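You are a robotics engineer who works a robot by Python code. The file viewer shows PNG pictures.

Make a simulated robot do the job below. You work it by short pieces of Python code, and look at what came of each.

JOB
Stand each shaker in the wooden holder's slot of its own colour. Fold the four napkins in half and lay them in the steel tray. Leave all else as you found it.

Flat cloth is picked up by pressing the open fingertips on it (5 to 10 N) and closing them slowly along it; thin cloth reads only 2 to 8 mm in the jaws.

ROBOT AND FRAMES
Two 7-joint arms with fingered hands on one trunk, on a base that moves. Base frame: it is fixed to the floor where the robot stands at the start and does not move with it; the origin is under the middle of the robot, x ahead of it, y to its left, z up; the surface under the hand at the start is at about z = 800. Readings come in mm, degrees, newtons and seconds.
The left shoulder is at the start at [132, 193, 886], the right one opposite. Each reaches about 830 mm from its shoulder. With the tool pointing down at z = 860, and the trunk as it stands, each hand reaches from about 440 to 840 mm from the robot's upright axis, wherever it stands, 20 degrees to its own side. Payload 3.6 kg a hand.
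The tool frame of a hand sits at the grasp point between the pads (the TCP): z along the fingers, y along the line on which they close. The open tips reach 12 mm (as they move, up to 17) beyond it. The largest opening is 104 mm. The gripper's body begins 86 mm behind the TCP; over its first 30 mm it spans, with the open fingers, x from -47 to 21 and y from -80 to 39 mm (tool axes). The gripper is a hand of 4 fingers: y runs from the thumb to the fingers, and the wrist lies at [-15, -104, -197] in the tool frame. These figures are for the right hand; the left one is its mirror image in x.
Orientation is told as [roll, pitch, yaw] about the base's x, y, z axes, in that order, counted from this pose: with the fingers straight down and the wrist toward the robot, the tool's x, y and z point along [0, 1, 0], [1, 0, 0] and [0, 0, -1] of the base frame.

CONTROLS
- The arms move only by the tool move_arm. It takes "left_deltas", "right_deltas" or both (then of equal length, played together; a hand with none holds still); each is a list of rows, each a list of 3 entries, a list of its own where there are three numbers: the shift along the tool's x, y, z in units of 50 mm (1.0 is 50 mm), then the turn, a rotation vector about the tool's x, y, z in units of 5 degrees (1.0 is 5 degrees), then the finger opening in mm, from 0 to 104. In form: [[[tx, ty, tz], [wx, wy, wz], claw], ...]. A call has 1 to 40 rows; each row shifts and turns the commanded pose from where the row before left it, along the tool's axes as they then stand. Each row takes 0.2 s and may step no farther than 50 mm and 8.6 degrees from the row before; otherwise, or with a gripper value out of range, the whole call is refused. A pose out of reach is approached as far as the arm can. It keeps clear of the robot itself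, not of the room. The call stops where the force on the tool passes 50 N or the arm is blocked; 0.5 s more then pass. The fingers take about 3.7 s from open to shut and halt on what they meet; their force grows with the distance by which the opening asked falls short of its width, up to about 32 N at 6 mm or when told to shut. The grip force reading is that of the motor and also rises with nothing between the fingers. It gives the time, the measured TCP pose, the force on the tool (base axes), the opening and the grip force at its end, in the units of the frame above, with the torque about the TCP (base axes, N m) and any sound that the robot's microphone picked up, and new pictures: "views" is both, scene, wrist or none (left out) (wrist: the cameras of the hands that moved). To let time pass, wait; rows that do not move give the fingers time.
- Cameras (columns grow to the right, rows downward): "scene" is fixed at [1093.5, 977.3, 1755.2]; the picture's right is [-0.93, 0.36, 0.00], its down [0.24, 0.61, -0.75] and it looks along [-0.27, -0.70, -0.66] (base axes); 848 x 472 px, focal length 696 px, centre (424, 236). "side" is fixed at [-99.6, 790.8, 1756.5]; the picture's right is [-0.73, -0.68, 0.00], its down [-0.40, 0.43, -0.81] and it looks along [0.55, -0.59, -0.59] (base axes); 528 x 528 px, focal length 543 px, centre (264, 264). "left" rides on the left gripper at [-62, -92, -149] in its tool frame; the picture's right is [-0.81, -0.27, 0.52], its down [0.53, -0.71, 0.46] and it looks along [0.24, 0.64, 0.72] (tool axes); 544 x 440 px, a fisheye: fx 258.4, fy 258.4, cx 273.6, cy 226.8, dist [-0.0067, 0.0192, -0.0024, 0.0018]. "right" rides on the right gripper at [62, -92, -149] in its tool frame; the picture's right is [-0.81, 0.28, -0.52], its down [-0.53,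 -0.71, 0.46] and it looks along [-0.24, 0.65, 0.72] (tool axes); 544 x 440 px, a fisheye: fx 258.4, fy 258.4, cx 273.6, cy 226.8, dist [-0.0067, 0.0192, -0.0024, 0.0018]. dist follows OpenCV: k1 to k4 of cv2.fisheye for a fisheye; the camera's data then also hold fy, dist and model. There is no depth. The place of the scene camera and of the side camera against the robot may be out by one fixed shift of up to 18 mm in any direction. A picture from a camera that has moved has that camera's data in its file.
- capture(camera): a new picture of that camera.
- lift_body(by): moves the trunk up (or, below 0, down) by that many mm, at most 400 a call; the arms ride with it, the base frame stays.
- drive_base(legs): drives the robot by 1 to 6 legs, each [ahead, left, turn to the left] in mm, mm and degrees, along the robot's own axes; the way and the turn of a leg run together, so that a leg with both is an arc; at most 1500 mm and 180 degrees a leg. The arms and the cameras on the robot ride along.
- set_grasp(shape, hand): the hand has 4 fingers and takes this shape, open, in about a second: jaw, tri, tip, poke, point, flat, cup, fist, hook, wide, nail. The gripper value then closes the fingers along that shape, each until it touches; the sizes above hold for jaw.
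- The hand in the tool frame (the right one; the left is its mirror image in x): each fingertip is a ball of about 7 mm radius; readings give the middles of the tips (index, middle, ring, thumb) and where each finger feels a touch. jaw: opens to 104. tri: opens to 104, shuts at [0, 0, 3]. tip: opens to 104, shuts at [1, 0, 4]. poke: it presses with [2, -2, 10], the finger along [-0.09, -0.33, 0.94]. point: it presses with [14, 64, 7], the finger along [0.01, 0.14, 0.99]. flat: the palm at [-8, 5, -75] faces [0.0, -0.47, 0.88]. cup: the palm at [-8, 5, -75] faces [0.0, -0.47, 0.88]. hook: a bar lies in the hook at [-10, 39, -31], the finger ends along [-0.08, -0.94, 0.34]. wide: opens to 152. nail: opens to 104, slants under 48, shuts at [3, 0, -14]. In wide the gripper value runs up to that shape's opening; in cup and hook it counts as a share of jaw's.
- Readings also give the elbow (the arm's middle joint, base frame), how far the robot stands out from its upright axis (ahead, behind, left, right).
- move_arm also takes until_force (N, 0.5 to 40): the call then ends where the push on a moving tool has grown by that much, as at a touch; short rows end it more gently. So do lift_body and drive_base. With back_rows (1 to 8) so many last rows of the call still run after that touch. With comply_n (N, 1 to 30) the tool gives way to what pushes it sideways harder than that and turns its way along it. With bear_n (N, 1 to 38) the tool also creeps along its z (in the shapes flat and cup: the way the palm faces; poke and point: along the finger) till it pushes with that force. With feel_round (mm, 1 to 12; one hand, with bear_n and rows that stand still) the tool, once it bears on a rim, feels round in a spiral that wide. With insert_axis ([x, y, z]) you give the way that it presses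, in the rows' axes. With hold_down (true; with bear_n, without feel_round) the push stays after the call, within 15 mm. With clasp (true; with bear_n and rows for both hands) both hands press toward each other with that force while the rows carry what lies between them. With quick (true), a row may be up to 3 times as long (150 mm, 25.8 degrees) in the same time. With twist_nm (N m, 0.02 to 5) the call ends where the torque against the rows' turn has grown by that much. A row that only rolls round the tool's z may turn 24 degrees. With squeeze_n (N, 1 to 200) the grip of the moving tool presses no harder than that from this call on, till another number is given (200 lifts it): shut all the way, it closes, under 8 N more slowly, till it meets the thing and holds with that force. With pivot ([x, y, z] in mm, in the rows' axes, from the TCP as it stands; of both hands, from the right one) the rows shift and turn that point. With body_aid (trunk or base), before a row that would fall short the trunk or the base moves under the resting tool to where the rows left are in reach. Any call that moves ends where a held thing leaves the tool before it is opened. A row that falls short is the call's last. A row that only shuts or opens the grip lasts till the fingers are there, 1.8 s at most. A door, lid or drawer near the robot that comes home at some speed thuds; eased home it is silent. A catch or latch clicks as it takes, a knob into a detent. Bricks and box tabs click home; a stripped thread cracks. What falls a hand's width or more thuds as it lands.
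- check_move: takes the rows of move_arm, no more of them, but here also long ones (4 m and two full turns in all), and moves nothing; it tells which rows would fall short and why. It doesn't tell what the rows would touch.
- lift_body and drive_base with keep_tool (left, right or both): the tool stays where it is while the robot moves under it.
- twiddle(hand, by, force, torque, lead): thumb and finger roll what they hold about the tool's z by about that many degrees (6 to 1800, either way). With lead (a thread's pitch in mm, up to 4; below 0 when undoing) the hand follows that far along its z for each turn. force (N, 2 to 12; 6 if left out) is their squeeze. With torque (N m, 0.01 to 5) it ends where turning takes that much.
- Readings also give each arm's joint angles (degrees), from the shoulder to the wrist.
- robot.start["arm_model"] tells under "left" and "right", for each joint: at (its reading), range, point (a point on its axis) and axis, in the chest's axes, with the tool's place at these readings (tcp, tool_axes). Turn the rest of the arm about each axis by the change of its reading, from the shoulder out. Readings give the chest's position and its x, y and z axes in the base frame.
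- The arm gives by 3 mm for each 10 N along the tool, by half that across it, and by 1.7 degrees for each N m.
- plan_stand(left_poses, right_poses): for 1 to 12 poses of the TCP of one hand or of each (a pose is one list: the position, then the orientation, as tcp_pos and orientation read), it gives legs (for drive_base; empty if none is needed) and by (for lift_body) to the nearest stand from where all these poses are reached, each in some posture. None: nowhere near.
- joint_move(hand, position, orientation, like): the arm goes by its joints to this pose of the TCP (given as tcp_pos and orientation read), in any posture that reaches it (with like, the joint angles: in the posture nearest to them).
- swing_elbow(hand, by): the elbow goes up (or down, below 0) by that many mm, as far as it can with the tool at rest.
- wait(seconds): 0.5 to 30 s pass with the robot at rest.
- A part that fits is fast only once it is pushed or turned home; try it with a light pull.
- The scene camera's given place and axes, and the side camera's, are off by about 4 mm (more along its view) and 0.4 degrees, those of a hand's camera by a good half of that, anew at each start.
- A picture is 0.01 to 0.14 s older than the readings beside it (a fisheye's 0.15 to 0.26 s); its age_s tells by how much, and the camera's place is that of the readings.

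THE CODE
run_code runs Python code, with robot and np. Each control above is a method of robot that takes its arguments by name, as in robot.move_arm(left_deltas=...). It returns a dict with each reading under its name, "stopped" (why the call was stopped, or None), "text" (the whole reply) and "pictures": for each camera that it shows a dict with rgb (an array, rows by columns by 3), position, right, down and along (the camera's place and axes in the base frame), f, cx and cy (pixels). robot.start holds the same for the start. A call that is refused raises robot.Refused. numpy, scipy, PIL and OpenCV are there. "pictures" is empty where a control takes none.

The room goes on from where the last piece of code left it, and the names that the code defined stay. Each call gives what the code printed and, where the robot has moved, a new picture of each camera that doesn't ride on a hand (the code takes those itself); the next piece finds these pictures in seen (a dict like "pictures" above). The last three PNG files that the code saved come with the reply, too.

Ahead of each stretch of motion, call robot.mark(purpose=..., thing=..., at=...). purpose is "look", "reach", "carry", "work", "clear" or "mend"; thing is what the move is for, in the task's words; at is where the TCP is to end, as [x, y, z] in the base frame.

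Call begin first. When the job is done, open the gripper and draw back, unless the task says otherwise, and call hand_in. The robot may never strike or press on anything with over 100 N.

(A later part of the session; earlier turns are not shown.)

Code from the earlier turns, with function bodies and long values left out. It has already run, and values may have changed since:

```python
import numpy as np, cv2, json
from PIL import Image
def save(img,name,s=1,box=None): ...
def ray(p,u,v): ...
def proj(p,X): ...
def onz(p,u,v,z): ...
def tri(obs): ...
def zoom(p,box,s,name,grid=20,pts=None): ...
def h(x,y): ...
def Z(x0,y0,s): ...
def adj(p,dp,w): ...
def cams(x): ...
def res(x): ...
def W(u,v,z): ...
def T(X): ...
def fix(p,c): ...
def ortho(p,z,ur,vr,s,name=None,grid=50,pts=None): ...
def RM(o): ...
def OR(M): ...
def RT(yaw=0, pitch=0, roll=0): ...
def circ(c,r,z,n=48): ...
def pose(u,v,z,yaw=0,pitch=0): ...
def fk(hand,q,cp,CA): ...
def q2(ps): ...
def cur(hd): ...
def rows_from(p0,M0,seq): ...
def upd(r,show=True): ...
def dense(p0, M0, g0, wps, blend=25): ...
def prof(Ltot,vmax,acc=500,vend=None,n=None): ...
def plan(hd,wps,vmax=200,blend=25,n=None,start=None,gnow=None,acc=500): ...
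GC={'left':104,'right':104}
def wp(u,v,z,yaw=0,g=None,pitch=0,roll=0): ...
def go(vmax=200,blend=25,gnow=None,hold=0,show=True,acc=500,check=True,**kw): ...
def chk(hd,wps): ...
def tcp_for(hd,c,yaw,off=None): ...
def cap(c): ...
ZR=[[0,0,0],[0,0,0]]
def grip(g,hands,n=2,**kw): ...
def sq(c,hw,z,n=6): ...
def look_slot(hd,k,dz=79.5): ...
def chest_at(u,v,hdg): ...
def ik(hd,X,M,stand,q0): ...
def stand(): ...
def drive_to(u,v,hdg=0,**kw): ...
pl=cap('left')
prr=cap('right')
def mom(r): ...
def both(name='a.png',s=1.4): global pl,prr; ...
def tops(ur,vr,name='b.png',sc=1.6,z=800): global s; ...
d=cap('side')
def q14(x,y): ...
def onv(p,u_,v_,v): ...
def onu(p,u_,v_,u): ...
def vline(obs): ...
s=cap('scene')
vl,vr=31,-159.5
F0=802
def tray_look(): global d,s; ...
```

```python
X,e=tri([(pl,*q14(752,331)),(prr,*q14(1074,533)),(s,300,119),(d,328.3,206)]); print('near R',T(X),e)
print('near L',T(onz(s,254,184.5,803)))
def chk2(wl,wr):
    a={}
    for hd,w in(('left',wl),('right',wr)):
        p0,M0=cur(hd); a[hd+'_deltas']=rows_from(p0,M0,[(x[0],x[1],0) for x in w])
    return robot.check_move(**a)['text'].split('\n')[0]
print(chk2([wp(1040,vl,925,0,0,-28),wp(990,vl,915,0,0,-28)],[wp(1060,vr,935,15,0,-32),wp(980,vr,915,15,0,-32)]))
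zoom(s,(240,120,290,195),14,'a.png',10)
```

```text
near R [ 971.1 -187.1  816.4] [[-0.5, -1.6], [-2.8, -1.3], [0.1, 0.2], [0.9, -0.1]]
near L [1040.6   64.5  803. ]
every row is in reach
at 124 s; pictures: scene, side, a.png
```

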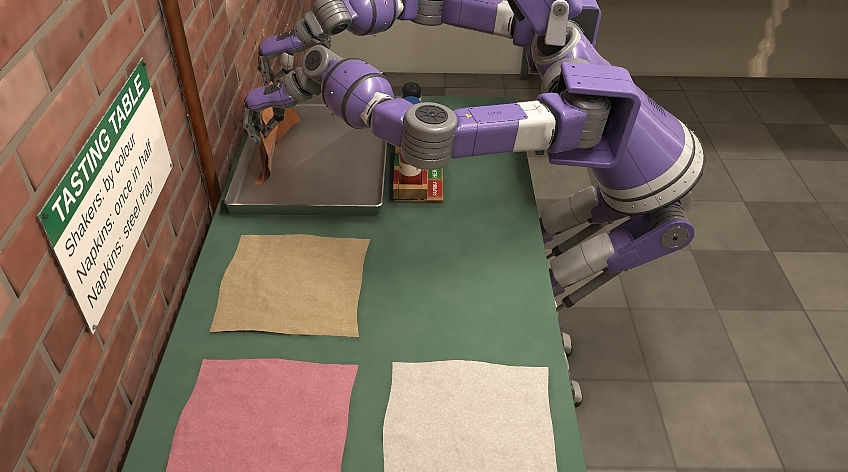

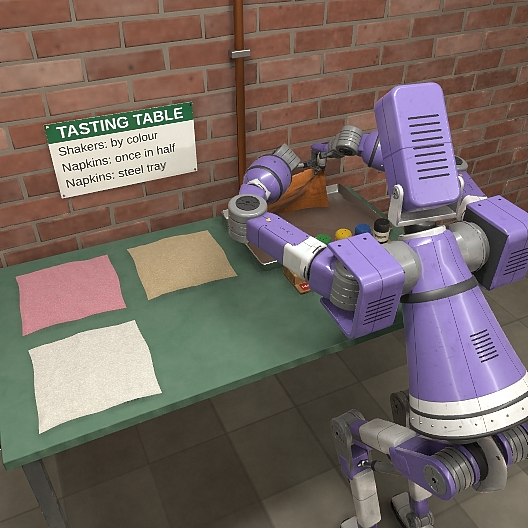

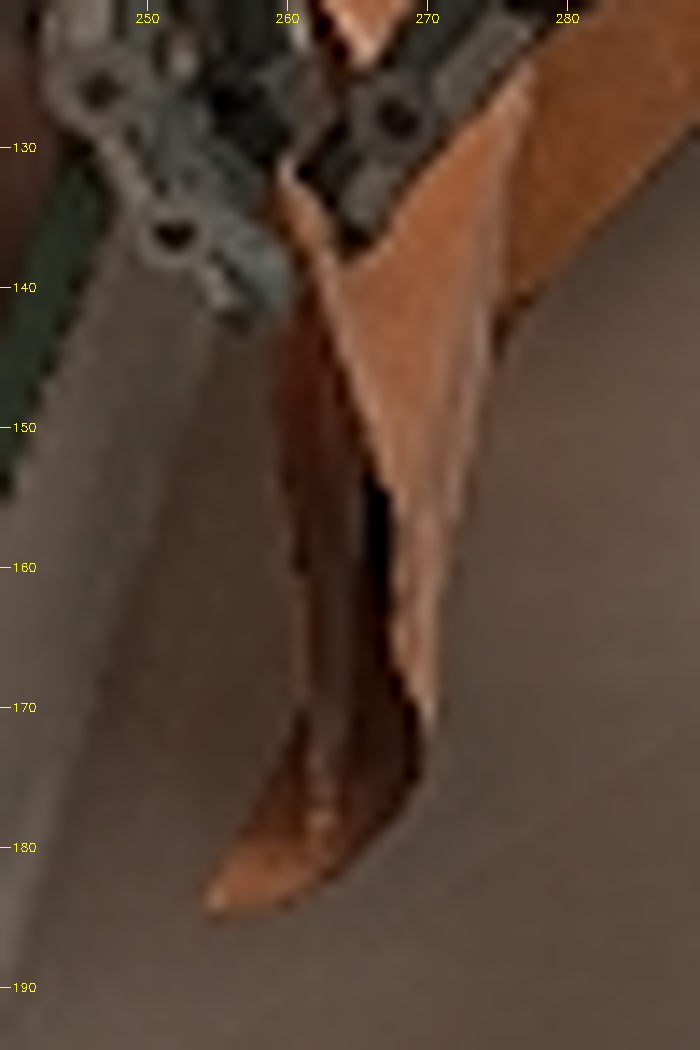

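```python
r=go(left=[wp(1030,vl,F0+146,0,0,-24),wp(1068,vl,F0+156,0,0,-32)],right=[wp(1035,vr,F0+143,6,0,-25),wp(1072,vr,F0+142,12,0,-35)],vmax=70,blend=15)
tray_look()
```

```text
t 126.9 stopped: None
  left T [1068.    31.4  958.1] rpy [  0.  -32.3   0. ] w 0.0 gf 29.5 F [0.2 0.3 1. ] q [130, 24, -90, 71, 32, -52, 69] el [ 657.8  236.9 1054. ]
  right T [1072.  -159.   944.5] rpy [  0.2 -35.1  12.2] w 0.0 gf 32.6 F [-0.1  0.4  0.1] q [121, 30, -79, 71, -145, 37, -129] el [ 643.6 -378.9 1016. ]
at 127 s; pictures: scene, side, a.png, c.png, b.png
```

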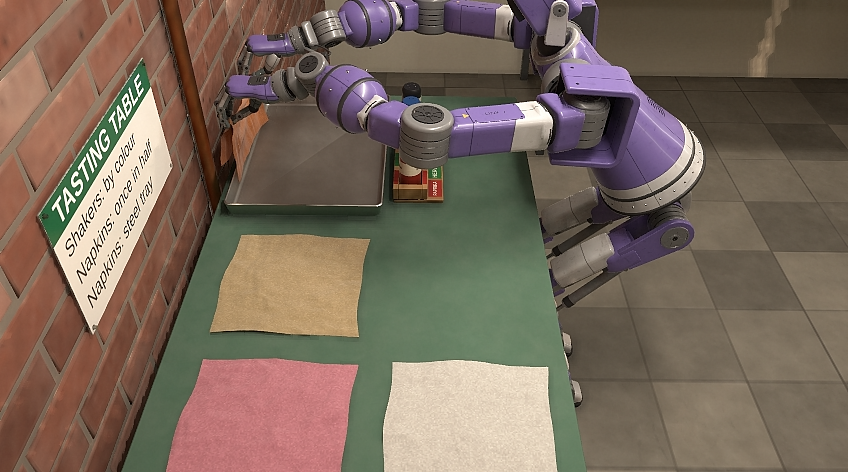

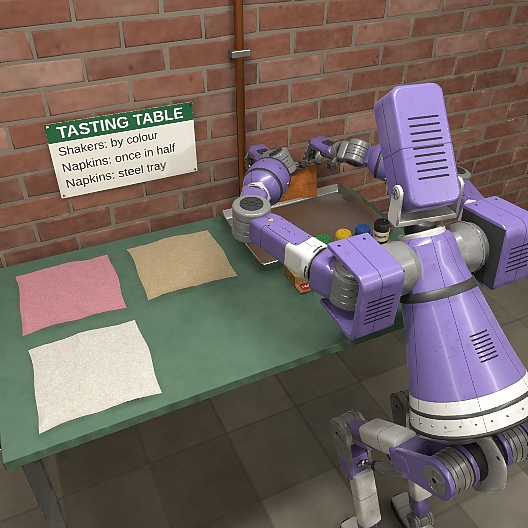

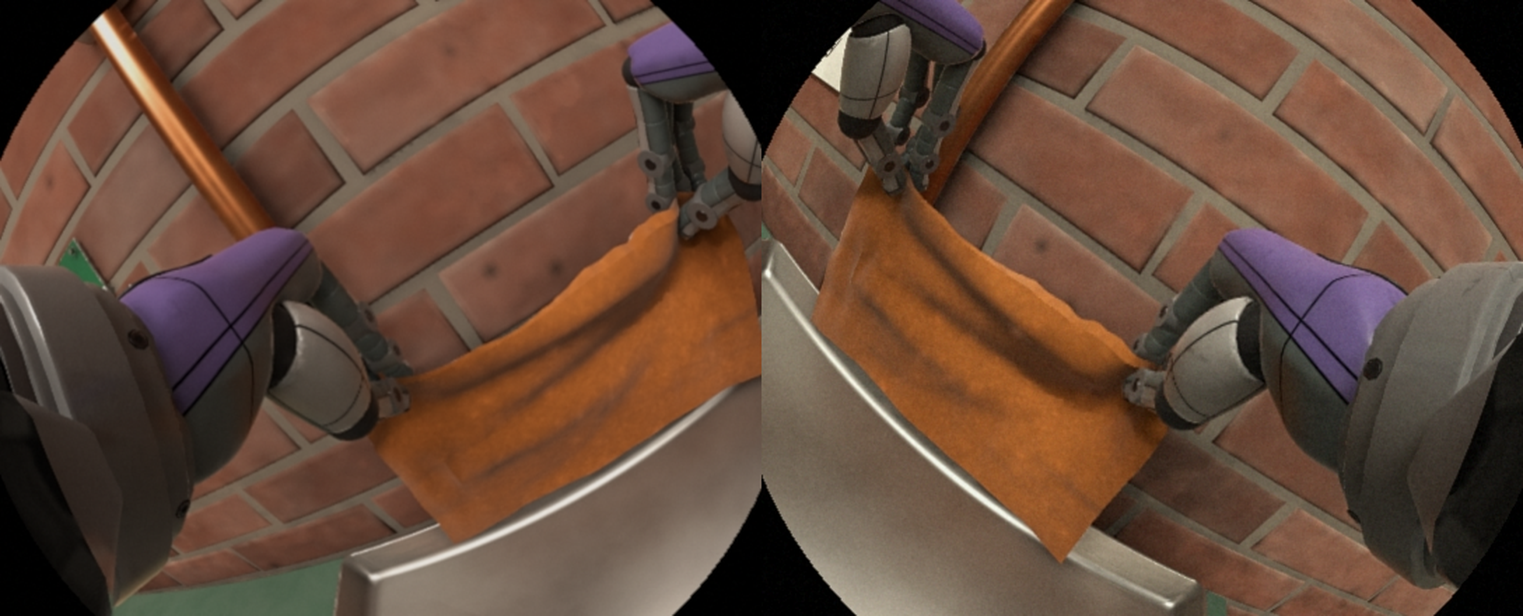

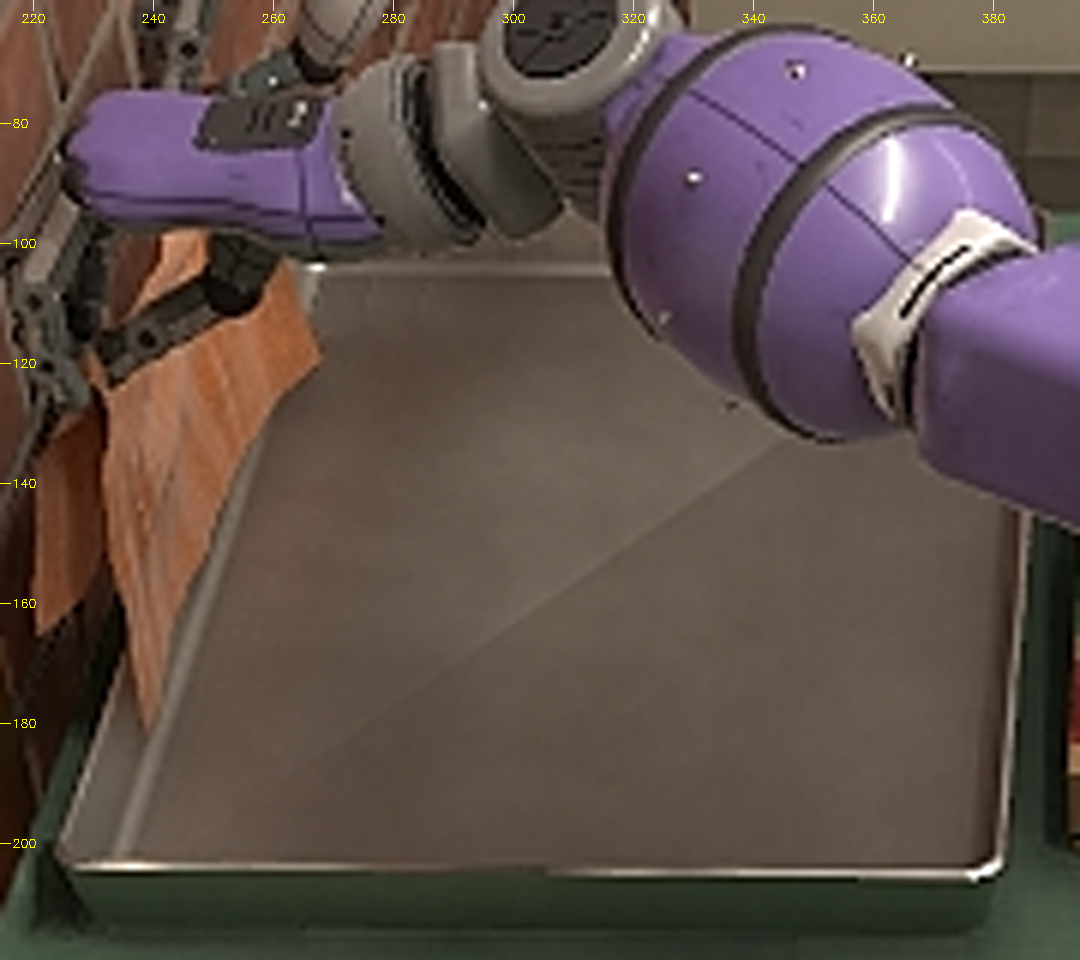

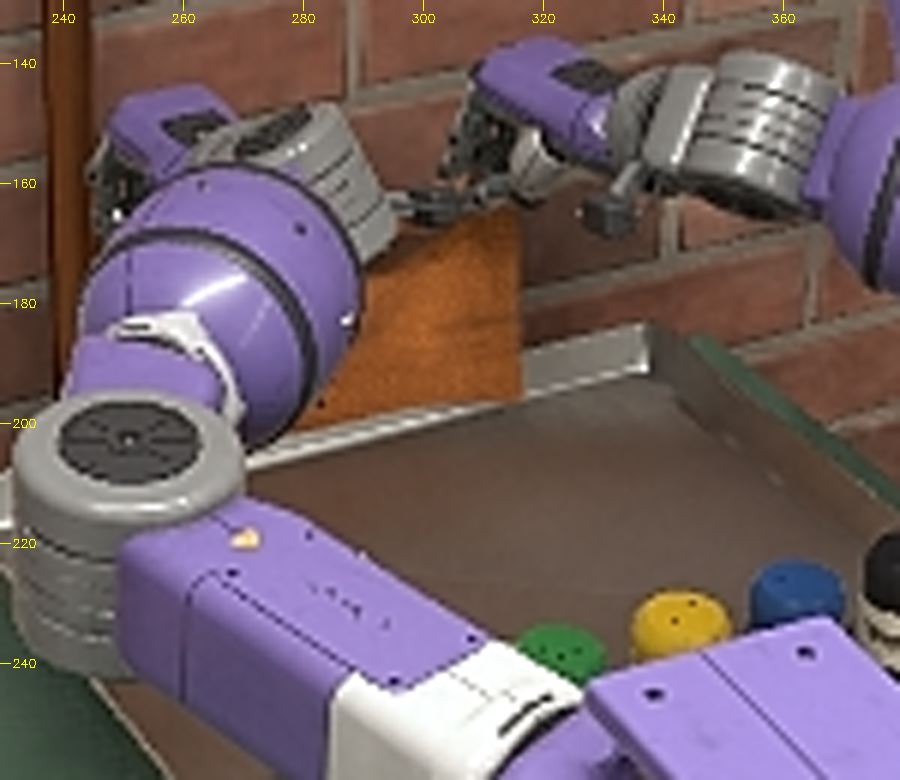

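```python
robot.mark(purpose='carry',thing='orange napkin',at=[float(a) for a in W(930,vl,820)])
r=go(left=[wp(1052,vl,F0+143,0,0,-32),wp(1000,vl,F0+120,0,0,-32)],right=[wp(1058,vr,F0+124,12,0,-35),wp(998,vr,F0+102,12,0,-35)],vmax=90,blend=10)
tray_look()
```

```text
t 129.1 stopped: None
  left T [999.7  31.7 921.6] rpy [  0.1 -31.8   0. ] w 0.0 gf 30.4 F [0.2 0.2 0.9] q [126, 33, -91, 93, 24, -62, 79] el [ 639.2  282.2 1037. ]
  right T [ 998.7 -158.5  904.2] rpy [  0.2 -35.2  12.1] w 0.0 gf 31.8 F [-0.1  0.4 -0.1] q [112, 40, -76, 95, -159, 46, -116] el [ 610.8 -427.   983. ]
at 130 s; pictures: scene, side, a.png, c.png, b.png
```

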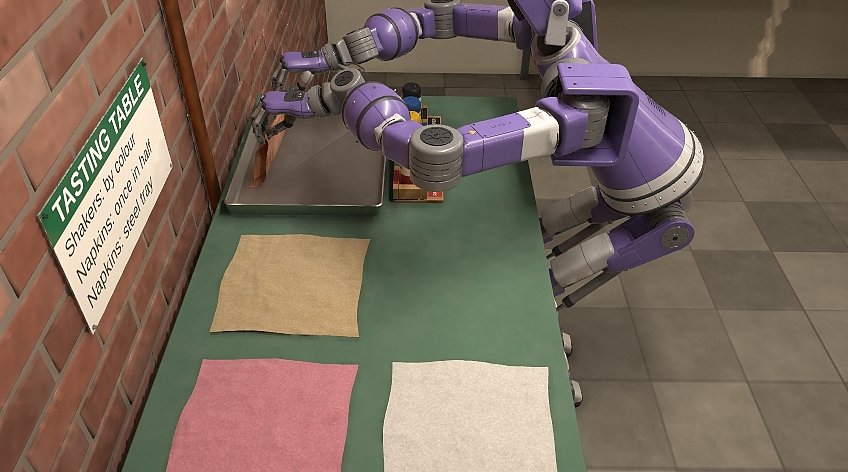

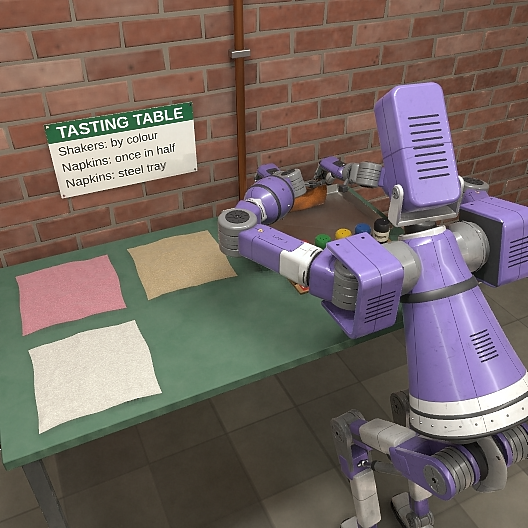

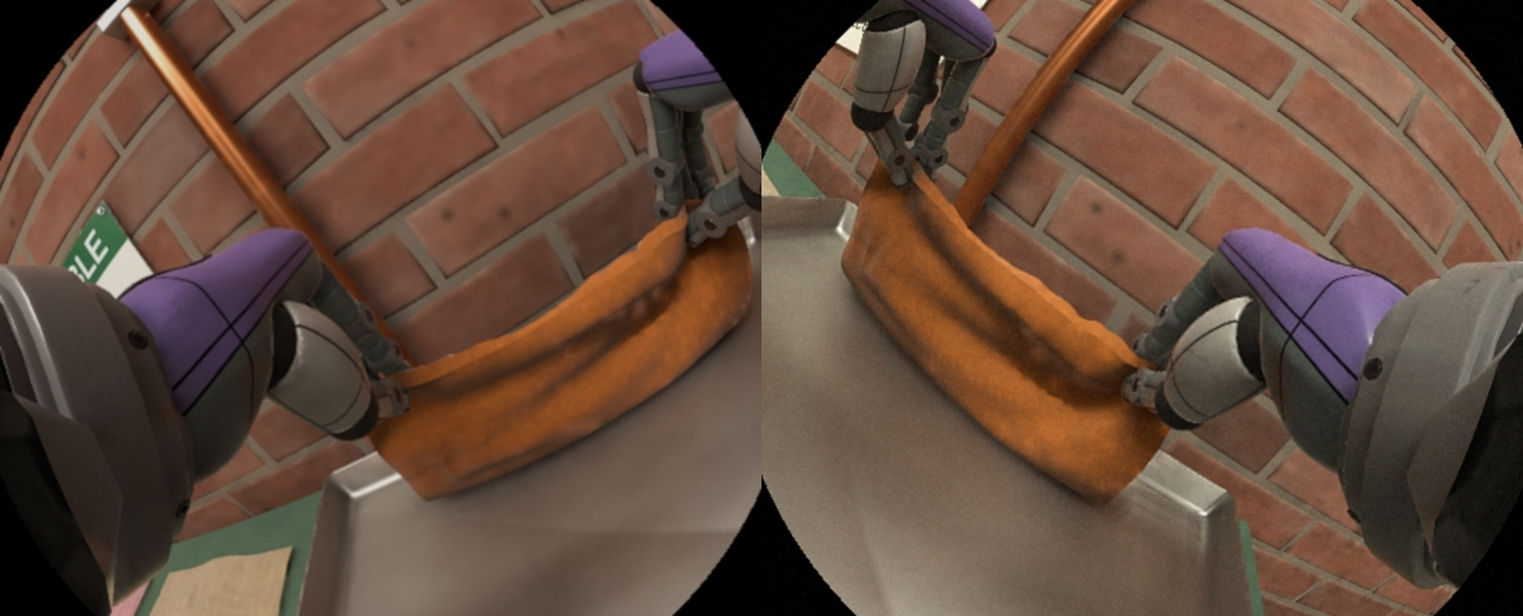

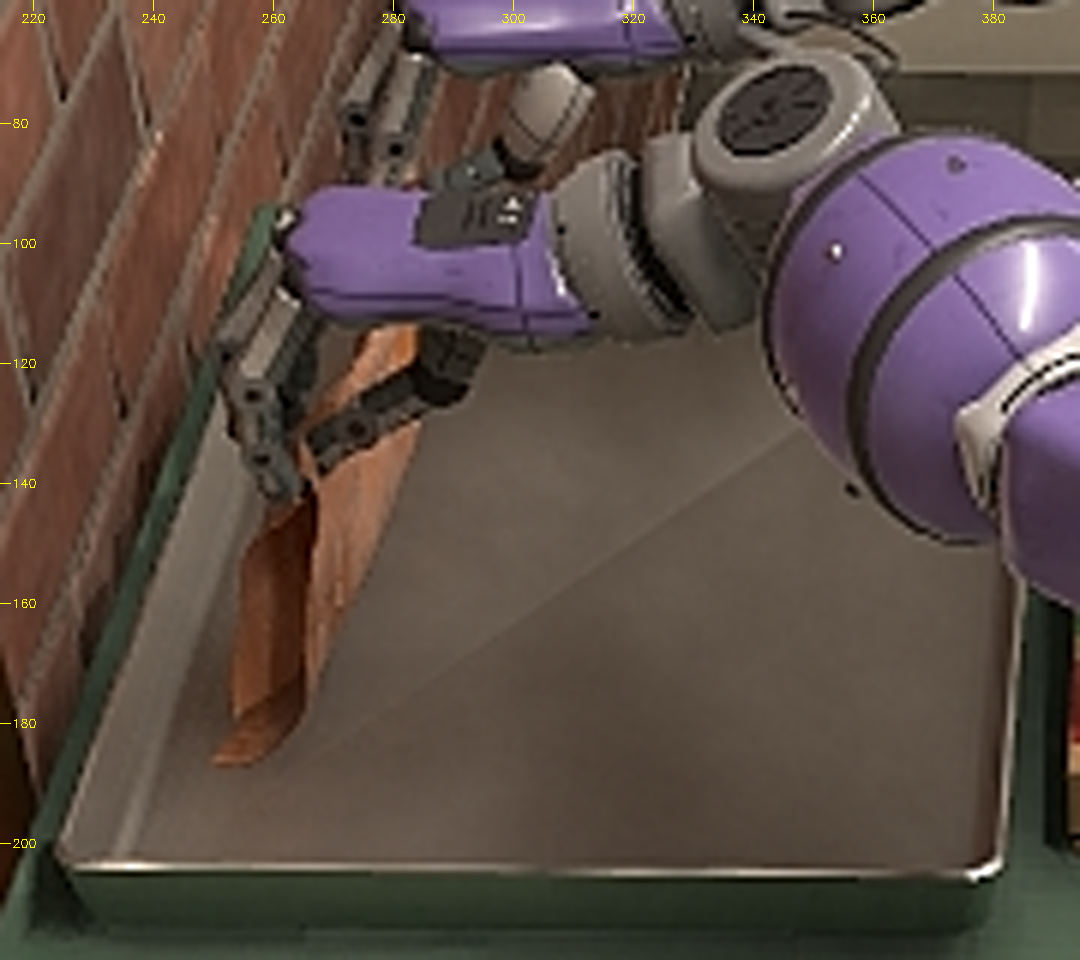

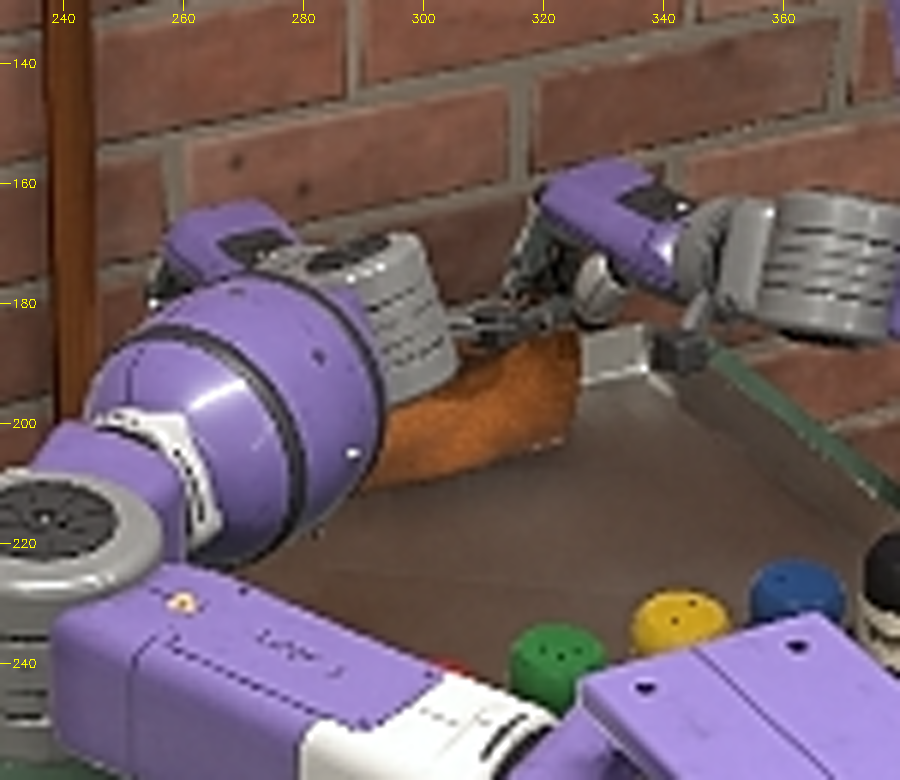

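```python
print(T(onz(s,250,186.5,803)),onv(s,254,179.5,62))
r=go(left=[wp(1012,vl,F0+104,0,0,-32),wp(982,vl,F0+66,0,0,-26),wp(953,vl,F0+30,0,0,-14),wp(946,vl,F0+20,0,0,-10)],
     right=[wp(1012,vr,F0+78,11,0,-34),wp(1014,vr,F0+60,10,0,-30),wp(998,vr,F0+36,6,0,-18),wp(985,vr,F0+20,4,0,-10)],vmax=50,blend=12)
tray_look()
```

```text
[1048.   72.  803.] [1039.2   62.   815. ]
t 133.7 stopped: None
  left T [946.1  30.4 822.5] rpy [ -0.3 -10.1   0.1] w 0.0 gf 30.3 F [ 0.3 -0.7  1.1] q [123, 32, -93, 92, 43, -65, 72] el [ 639.9  280.4 1021. ]
  right T [ 984.6 -160.   822.1] rpy [-0.1 -9.9  4. ] w 0.0 gf 32.4 F [0.2 0.7 1.6] q [116, 31, -80, 81, -136, 61, -126] el [ 638.3 -382.   990. ]
at 136 s; pictures: scene, side, a.png, c.png, b.png
```

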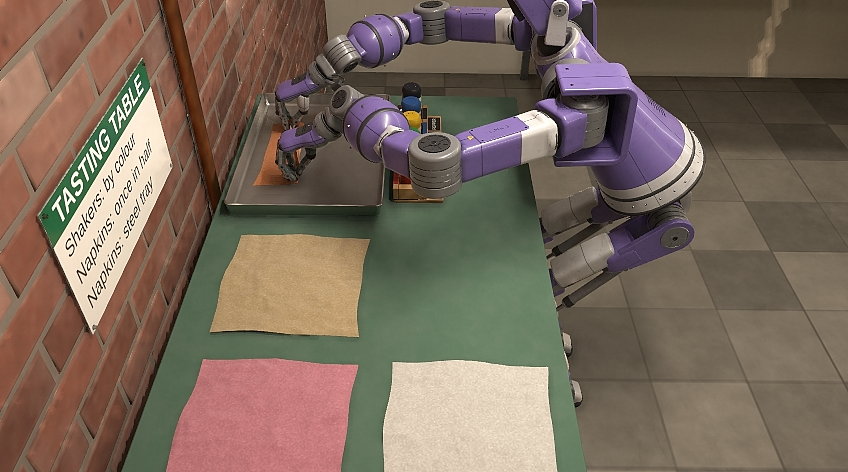

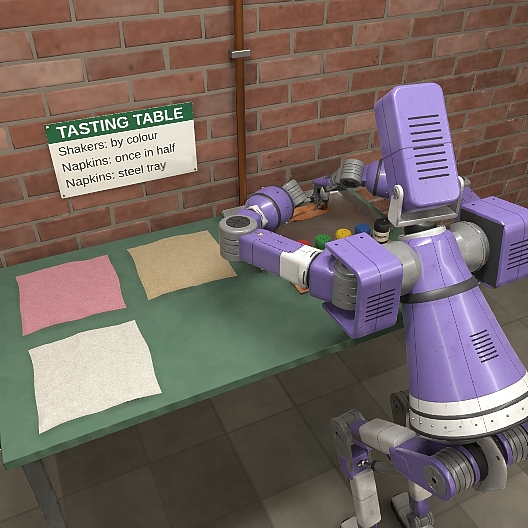

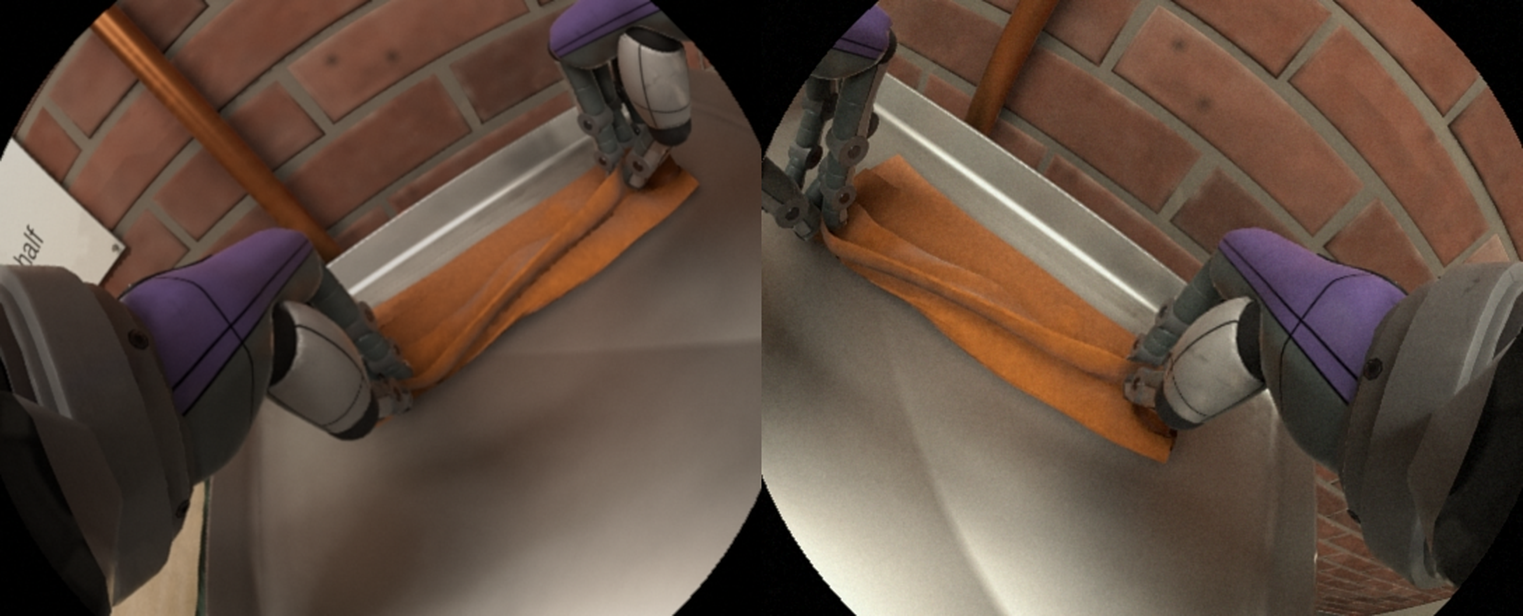

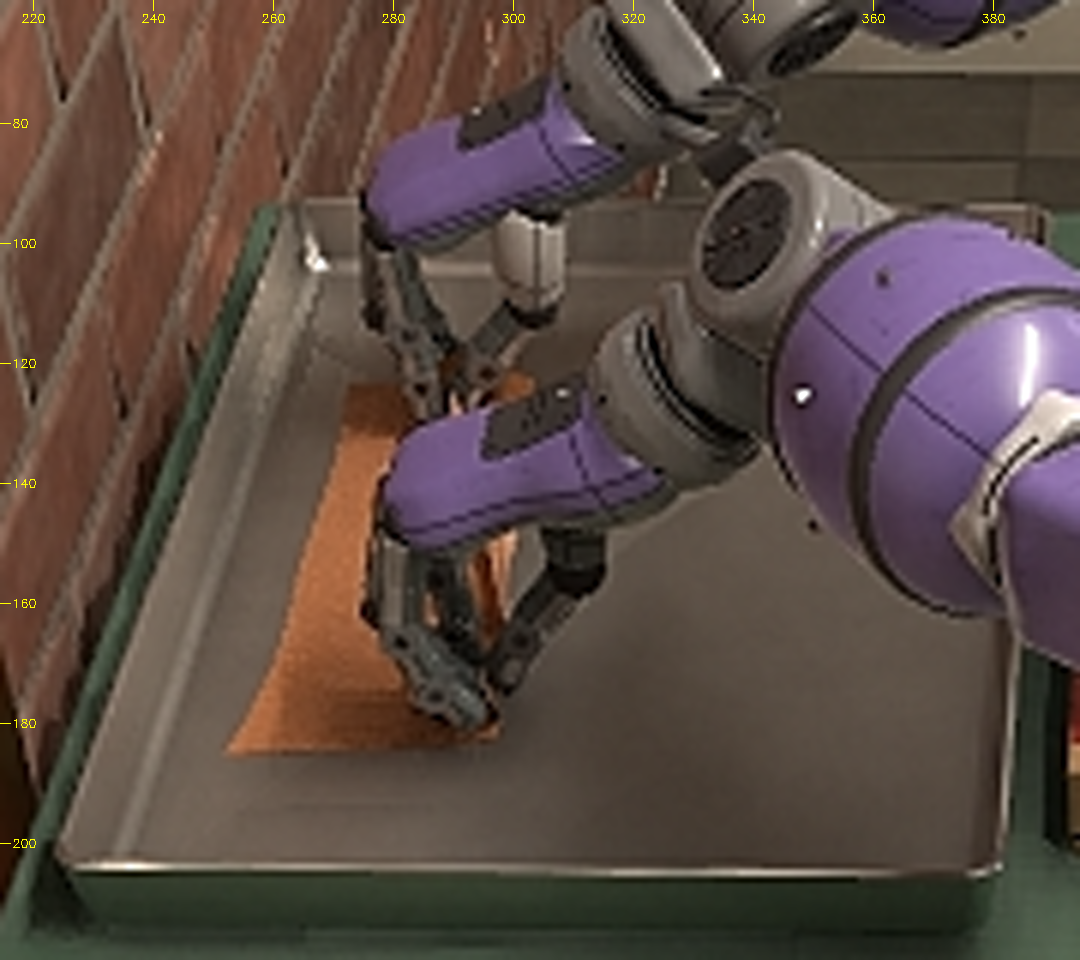

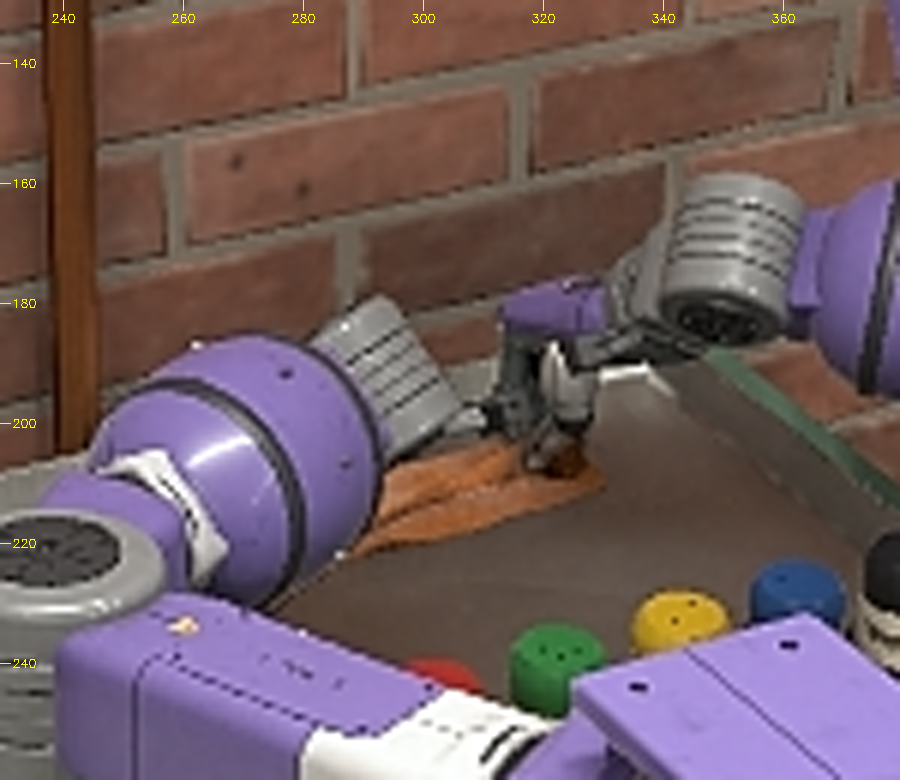

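```python
robot.mark(purpose='work',thing='orange napkin',at=[float(a) for a in W(955,vr,817)])
r=go(right=[wp(985,vr,F0+17,2,0,-1.5)],vmax=60); mom(r)
rows=[ZR+[0]]*3+[ZR+[14]]+[[[0,-2.5/50,0],[0,0,0],14+5*i] for i in range(1,12)]
r=upd(robot.move_arm(right_deltas=rows,bear_n=4)); mom(r); GC['right']=rows[-1][2]
tray_look()
```

```text
t 138.7 stopped: None
  left T [946.   30.4 822.6] rpy [ -0.3 -10.1   0.1] w 0.0 gf 29.8 F [ 0.3 -0.6  1.1] q [123, 32, -93, 92, 43, -65, 72] el [ 639.9  280.4 1021. ]
  right T [ 984.6 -159.8  819.7] rpy [ 0.2 -1.5  1.6] w 0.0 gf 32.2 F [0.3 0.  2.7] q [118, 26, -80, 72, -126, 66, -132] el [ 649.9 -359.3  999. ]
   left Fz 1.1 Mu,Mv [0.027, 0.096] touch None tips [[-7.6, 4.9, 5.1], [9.6, 4.3, 3.2], [28.0, 0.9, 0.0], [-0.2, -7.1, 0.9]]
   right Fz 2.7 Mu,Mv [0.022, -0.002] touch None tips [[6.9, 7.2, 4.7], [-10.9, -1.9, 4.3], [-27.7, 0.0, 0.3], [2.0, -3.9, 0.2]]
t 142.8 stopped: None
  left T [946.   30.5 822.8] rpy [ -0.4 -10.1   0.1] w 0.0 gf 30.0 F [ 0.1 -0.7  1.1] q [123, 32, -93, 92, 43, -65, 72] el [ 639.  280. 1021.]
  right T [ 957.3 -160.4  818. ] rpy [ 0.1 -1.4  1.5] w 72.2 gf 0.1 F [0.9 1.  4.5] q [117, 30, -80, 81, -128, 69, -127] el [ 640.8 -380.   997. ]
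   left Fz 1.1 Mu,Mv [0.044, 0.081] touch None tips [[-7.6, 4.9, 5.1], [9.6, 4.3, 3.2], [28.0, 0.9, 0.0], [-0.2, -7.1, 0.9]]
   right Fz 4.5 Mu,Mv [-0.029, 0.214] touch None tips [[6.4, 42.1, 4.0], [-11.4, 40.3, 4.1], [-27.9, 43.1, 0.2], [-0.4, -47.7, 1.6]]
at 143 s; pictures: scene, side, a.png, c.png, b.png
```

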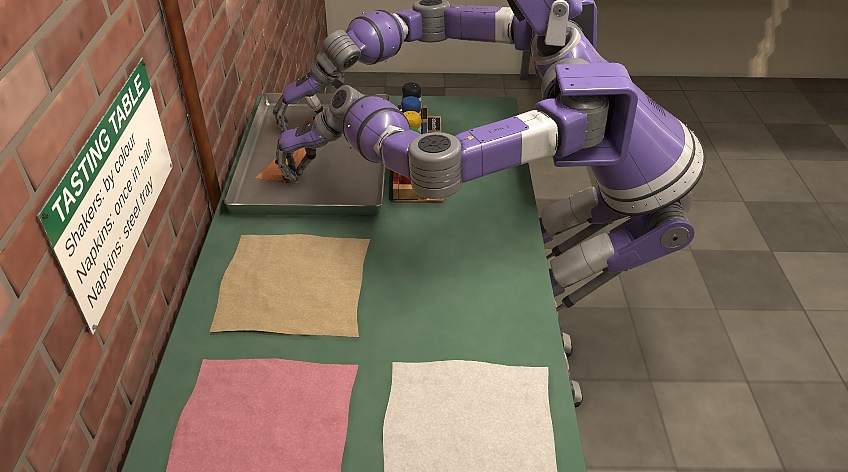

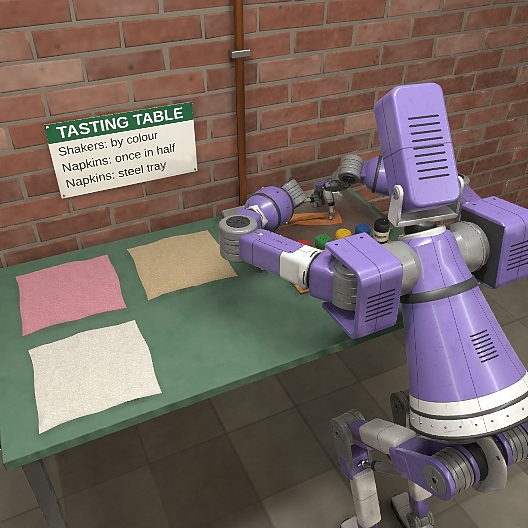

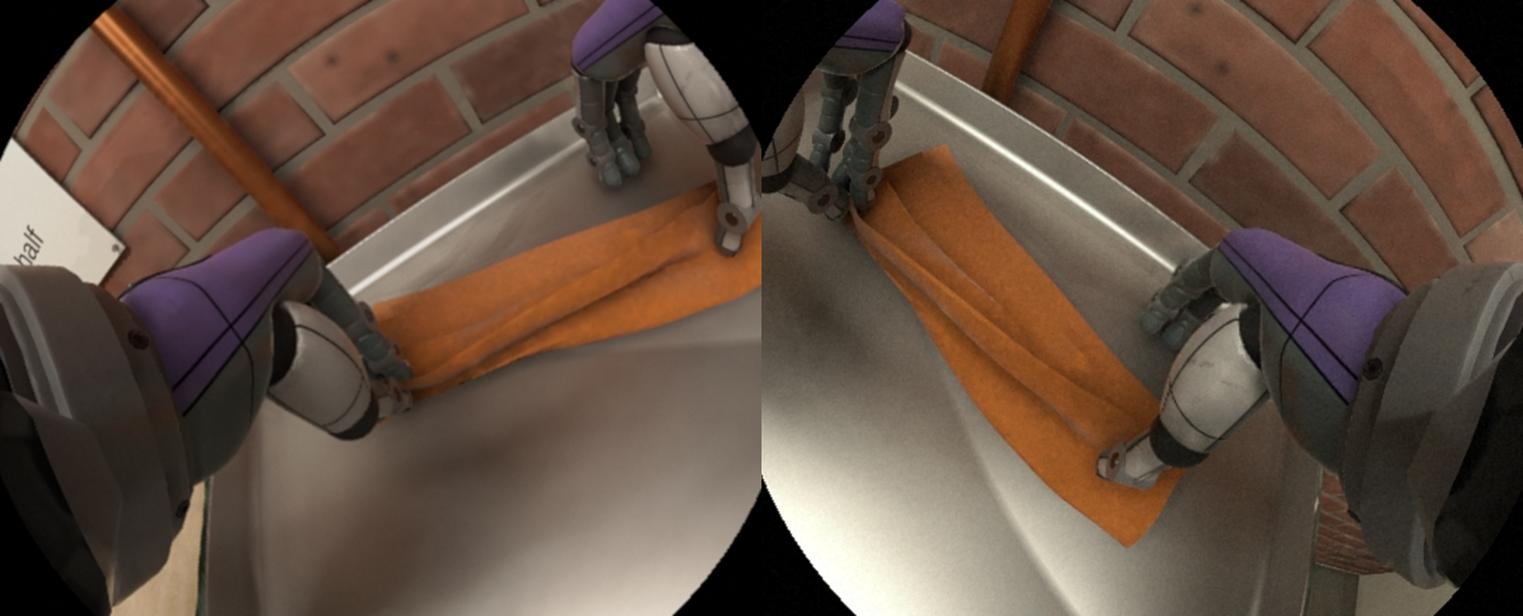

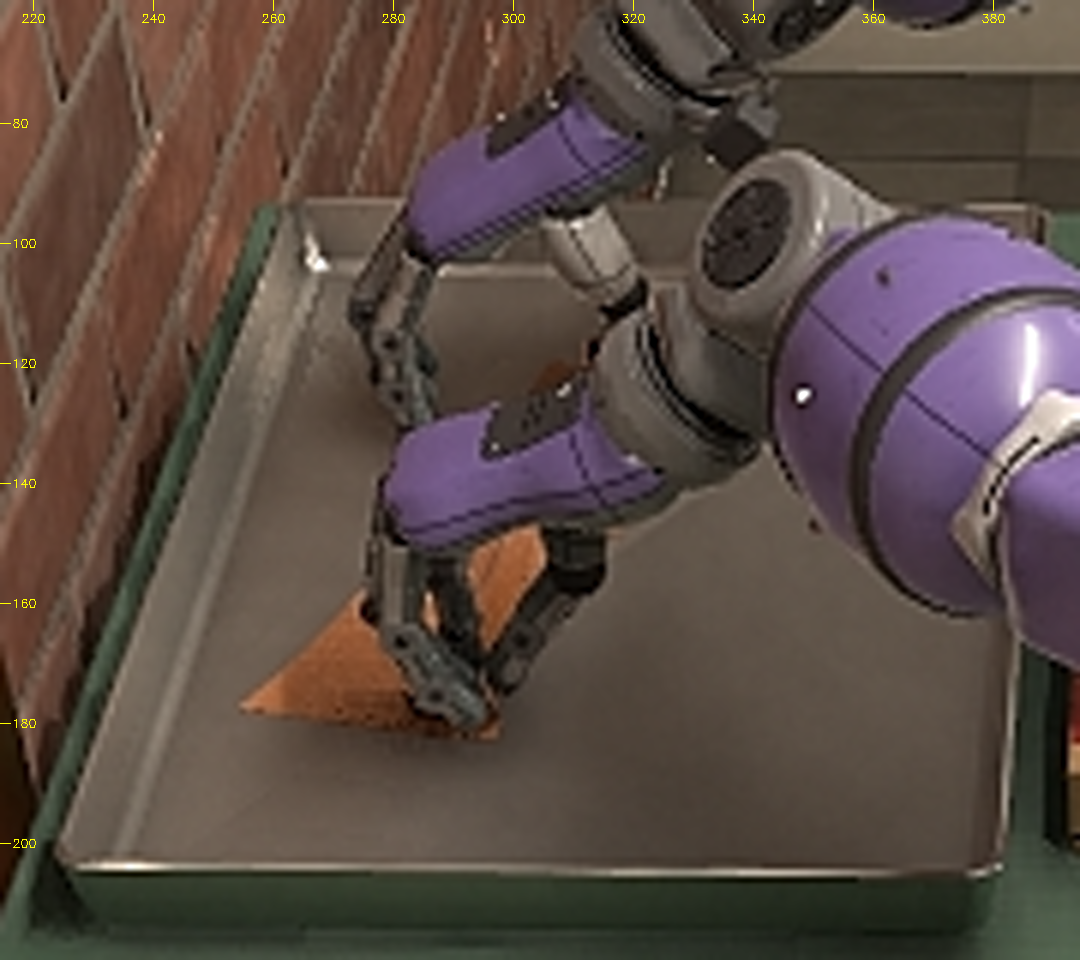

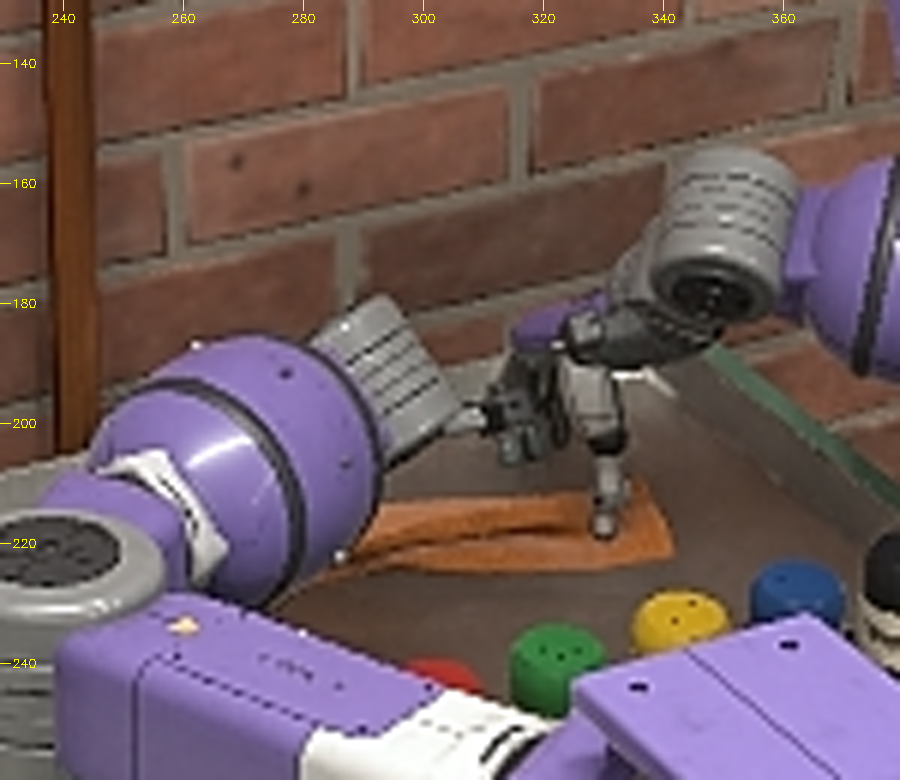

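```python
def tops3(ur,vr,sc=2.2,z=805,cams_=None):
    ims=[ortho(q,z,ur,vr,sc) for q in cams_]
    Image.fromarray(np.vstack(ims[:2])).save('a.png')
    if len(ims)>2: Image.fromarray(np.vstack(ims[2:])).save('b.png')
tops3((850,1090),(-260,110),2.6,806,[pl,prr,s,d])
```

```text
at 143 s; pictures: a.png, b.png
```

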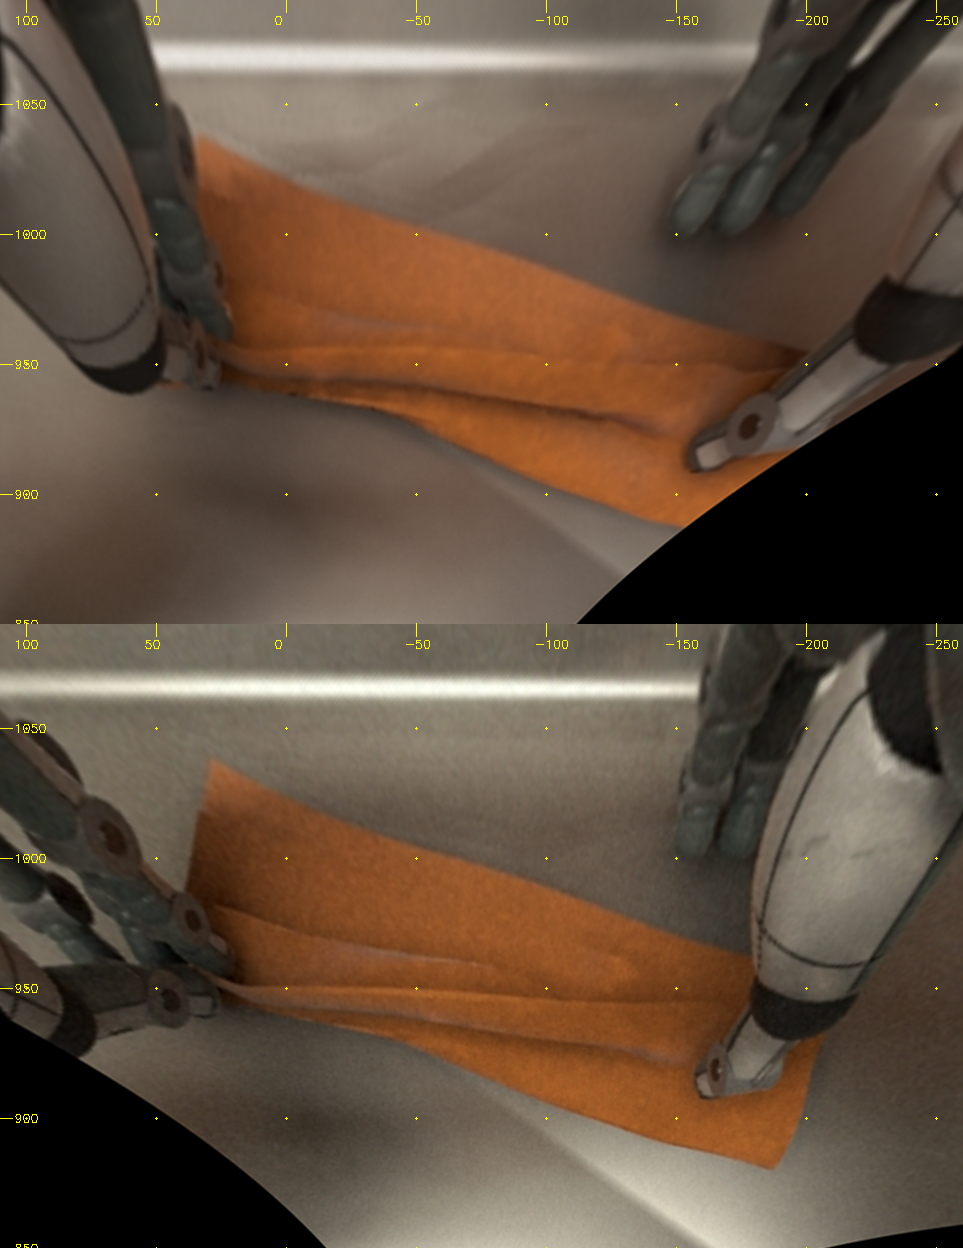

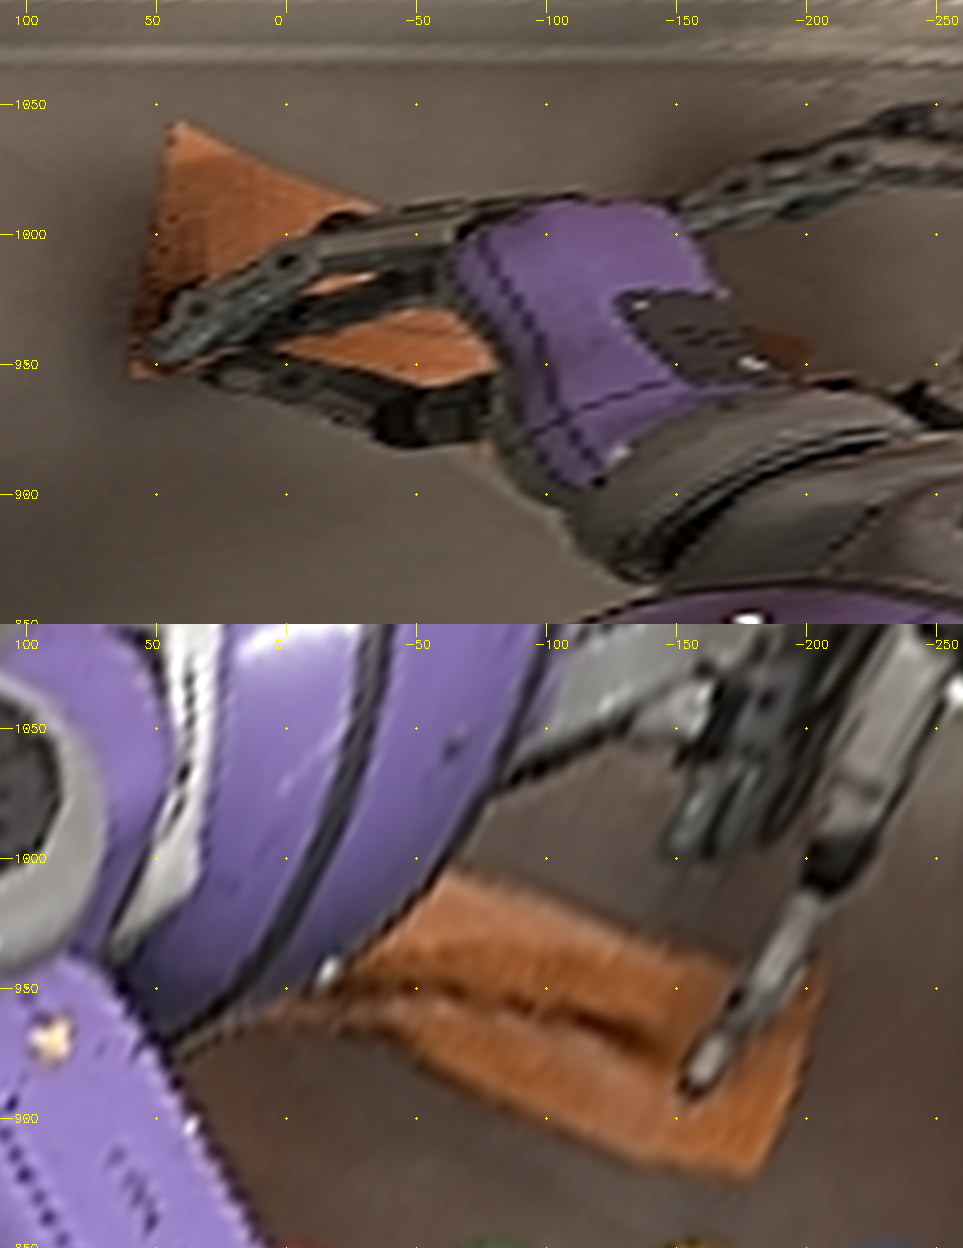

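```python
def enh(p,box,sc,name):
    x0,y0,x1,y1=box; im=p['rgb'][y0:y1,x0:x1].astype(float)
    g=im[...,0]; g=cv2.resize(g,None,fx=sc,fy=sc,interpolation=cv2.INTER_CUBIC)
    col=cv2.resize(im,None,fx=sc,fy=sc,interpolation=cv2.INTER_CUBIC)
    bl=cv2.GaussianBlur(col,(0,0),sc*5); out=np.clip(col+1.6*(cv2.GaussianBlur(col,(0,0),sc*.5)-bl)+15,0,255).astype(np.uint8)
    Image.fromarray(out).save(name)
enh(prr,(40,80,340,400),3.5,'a.png'); enh(pl,(260,90,544,310),4.5,'b.png')
```

```text
at 143 s; pictures: a.png, b.png
```

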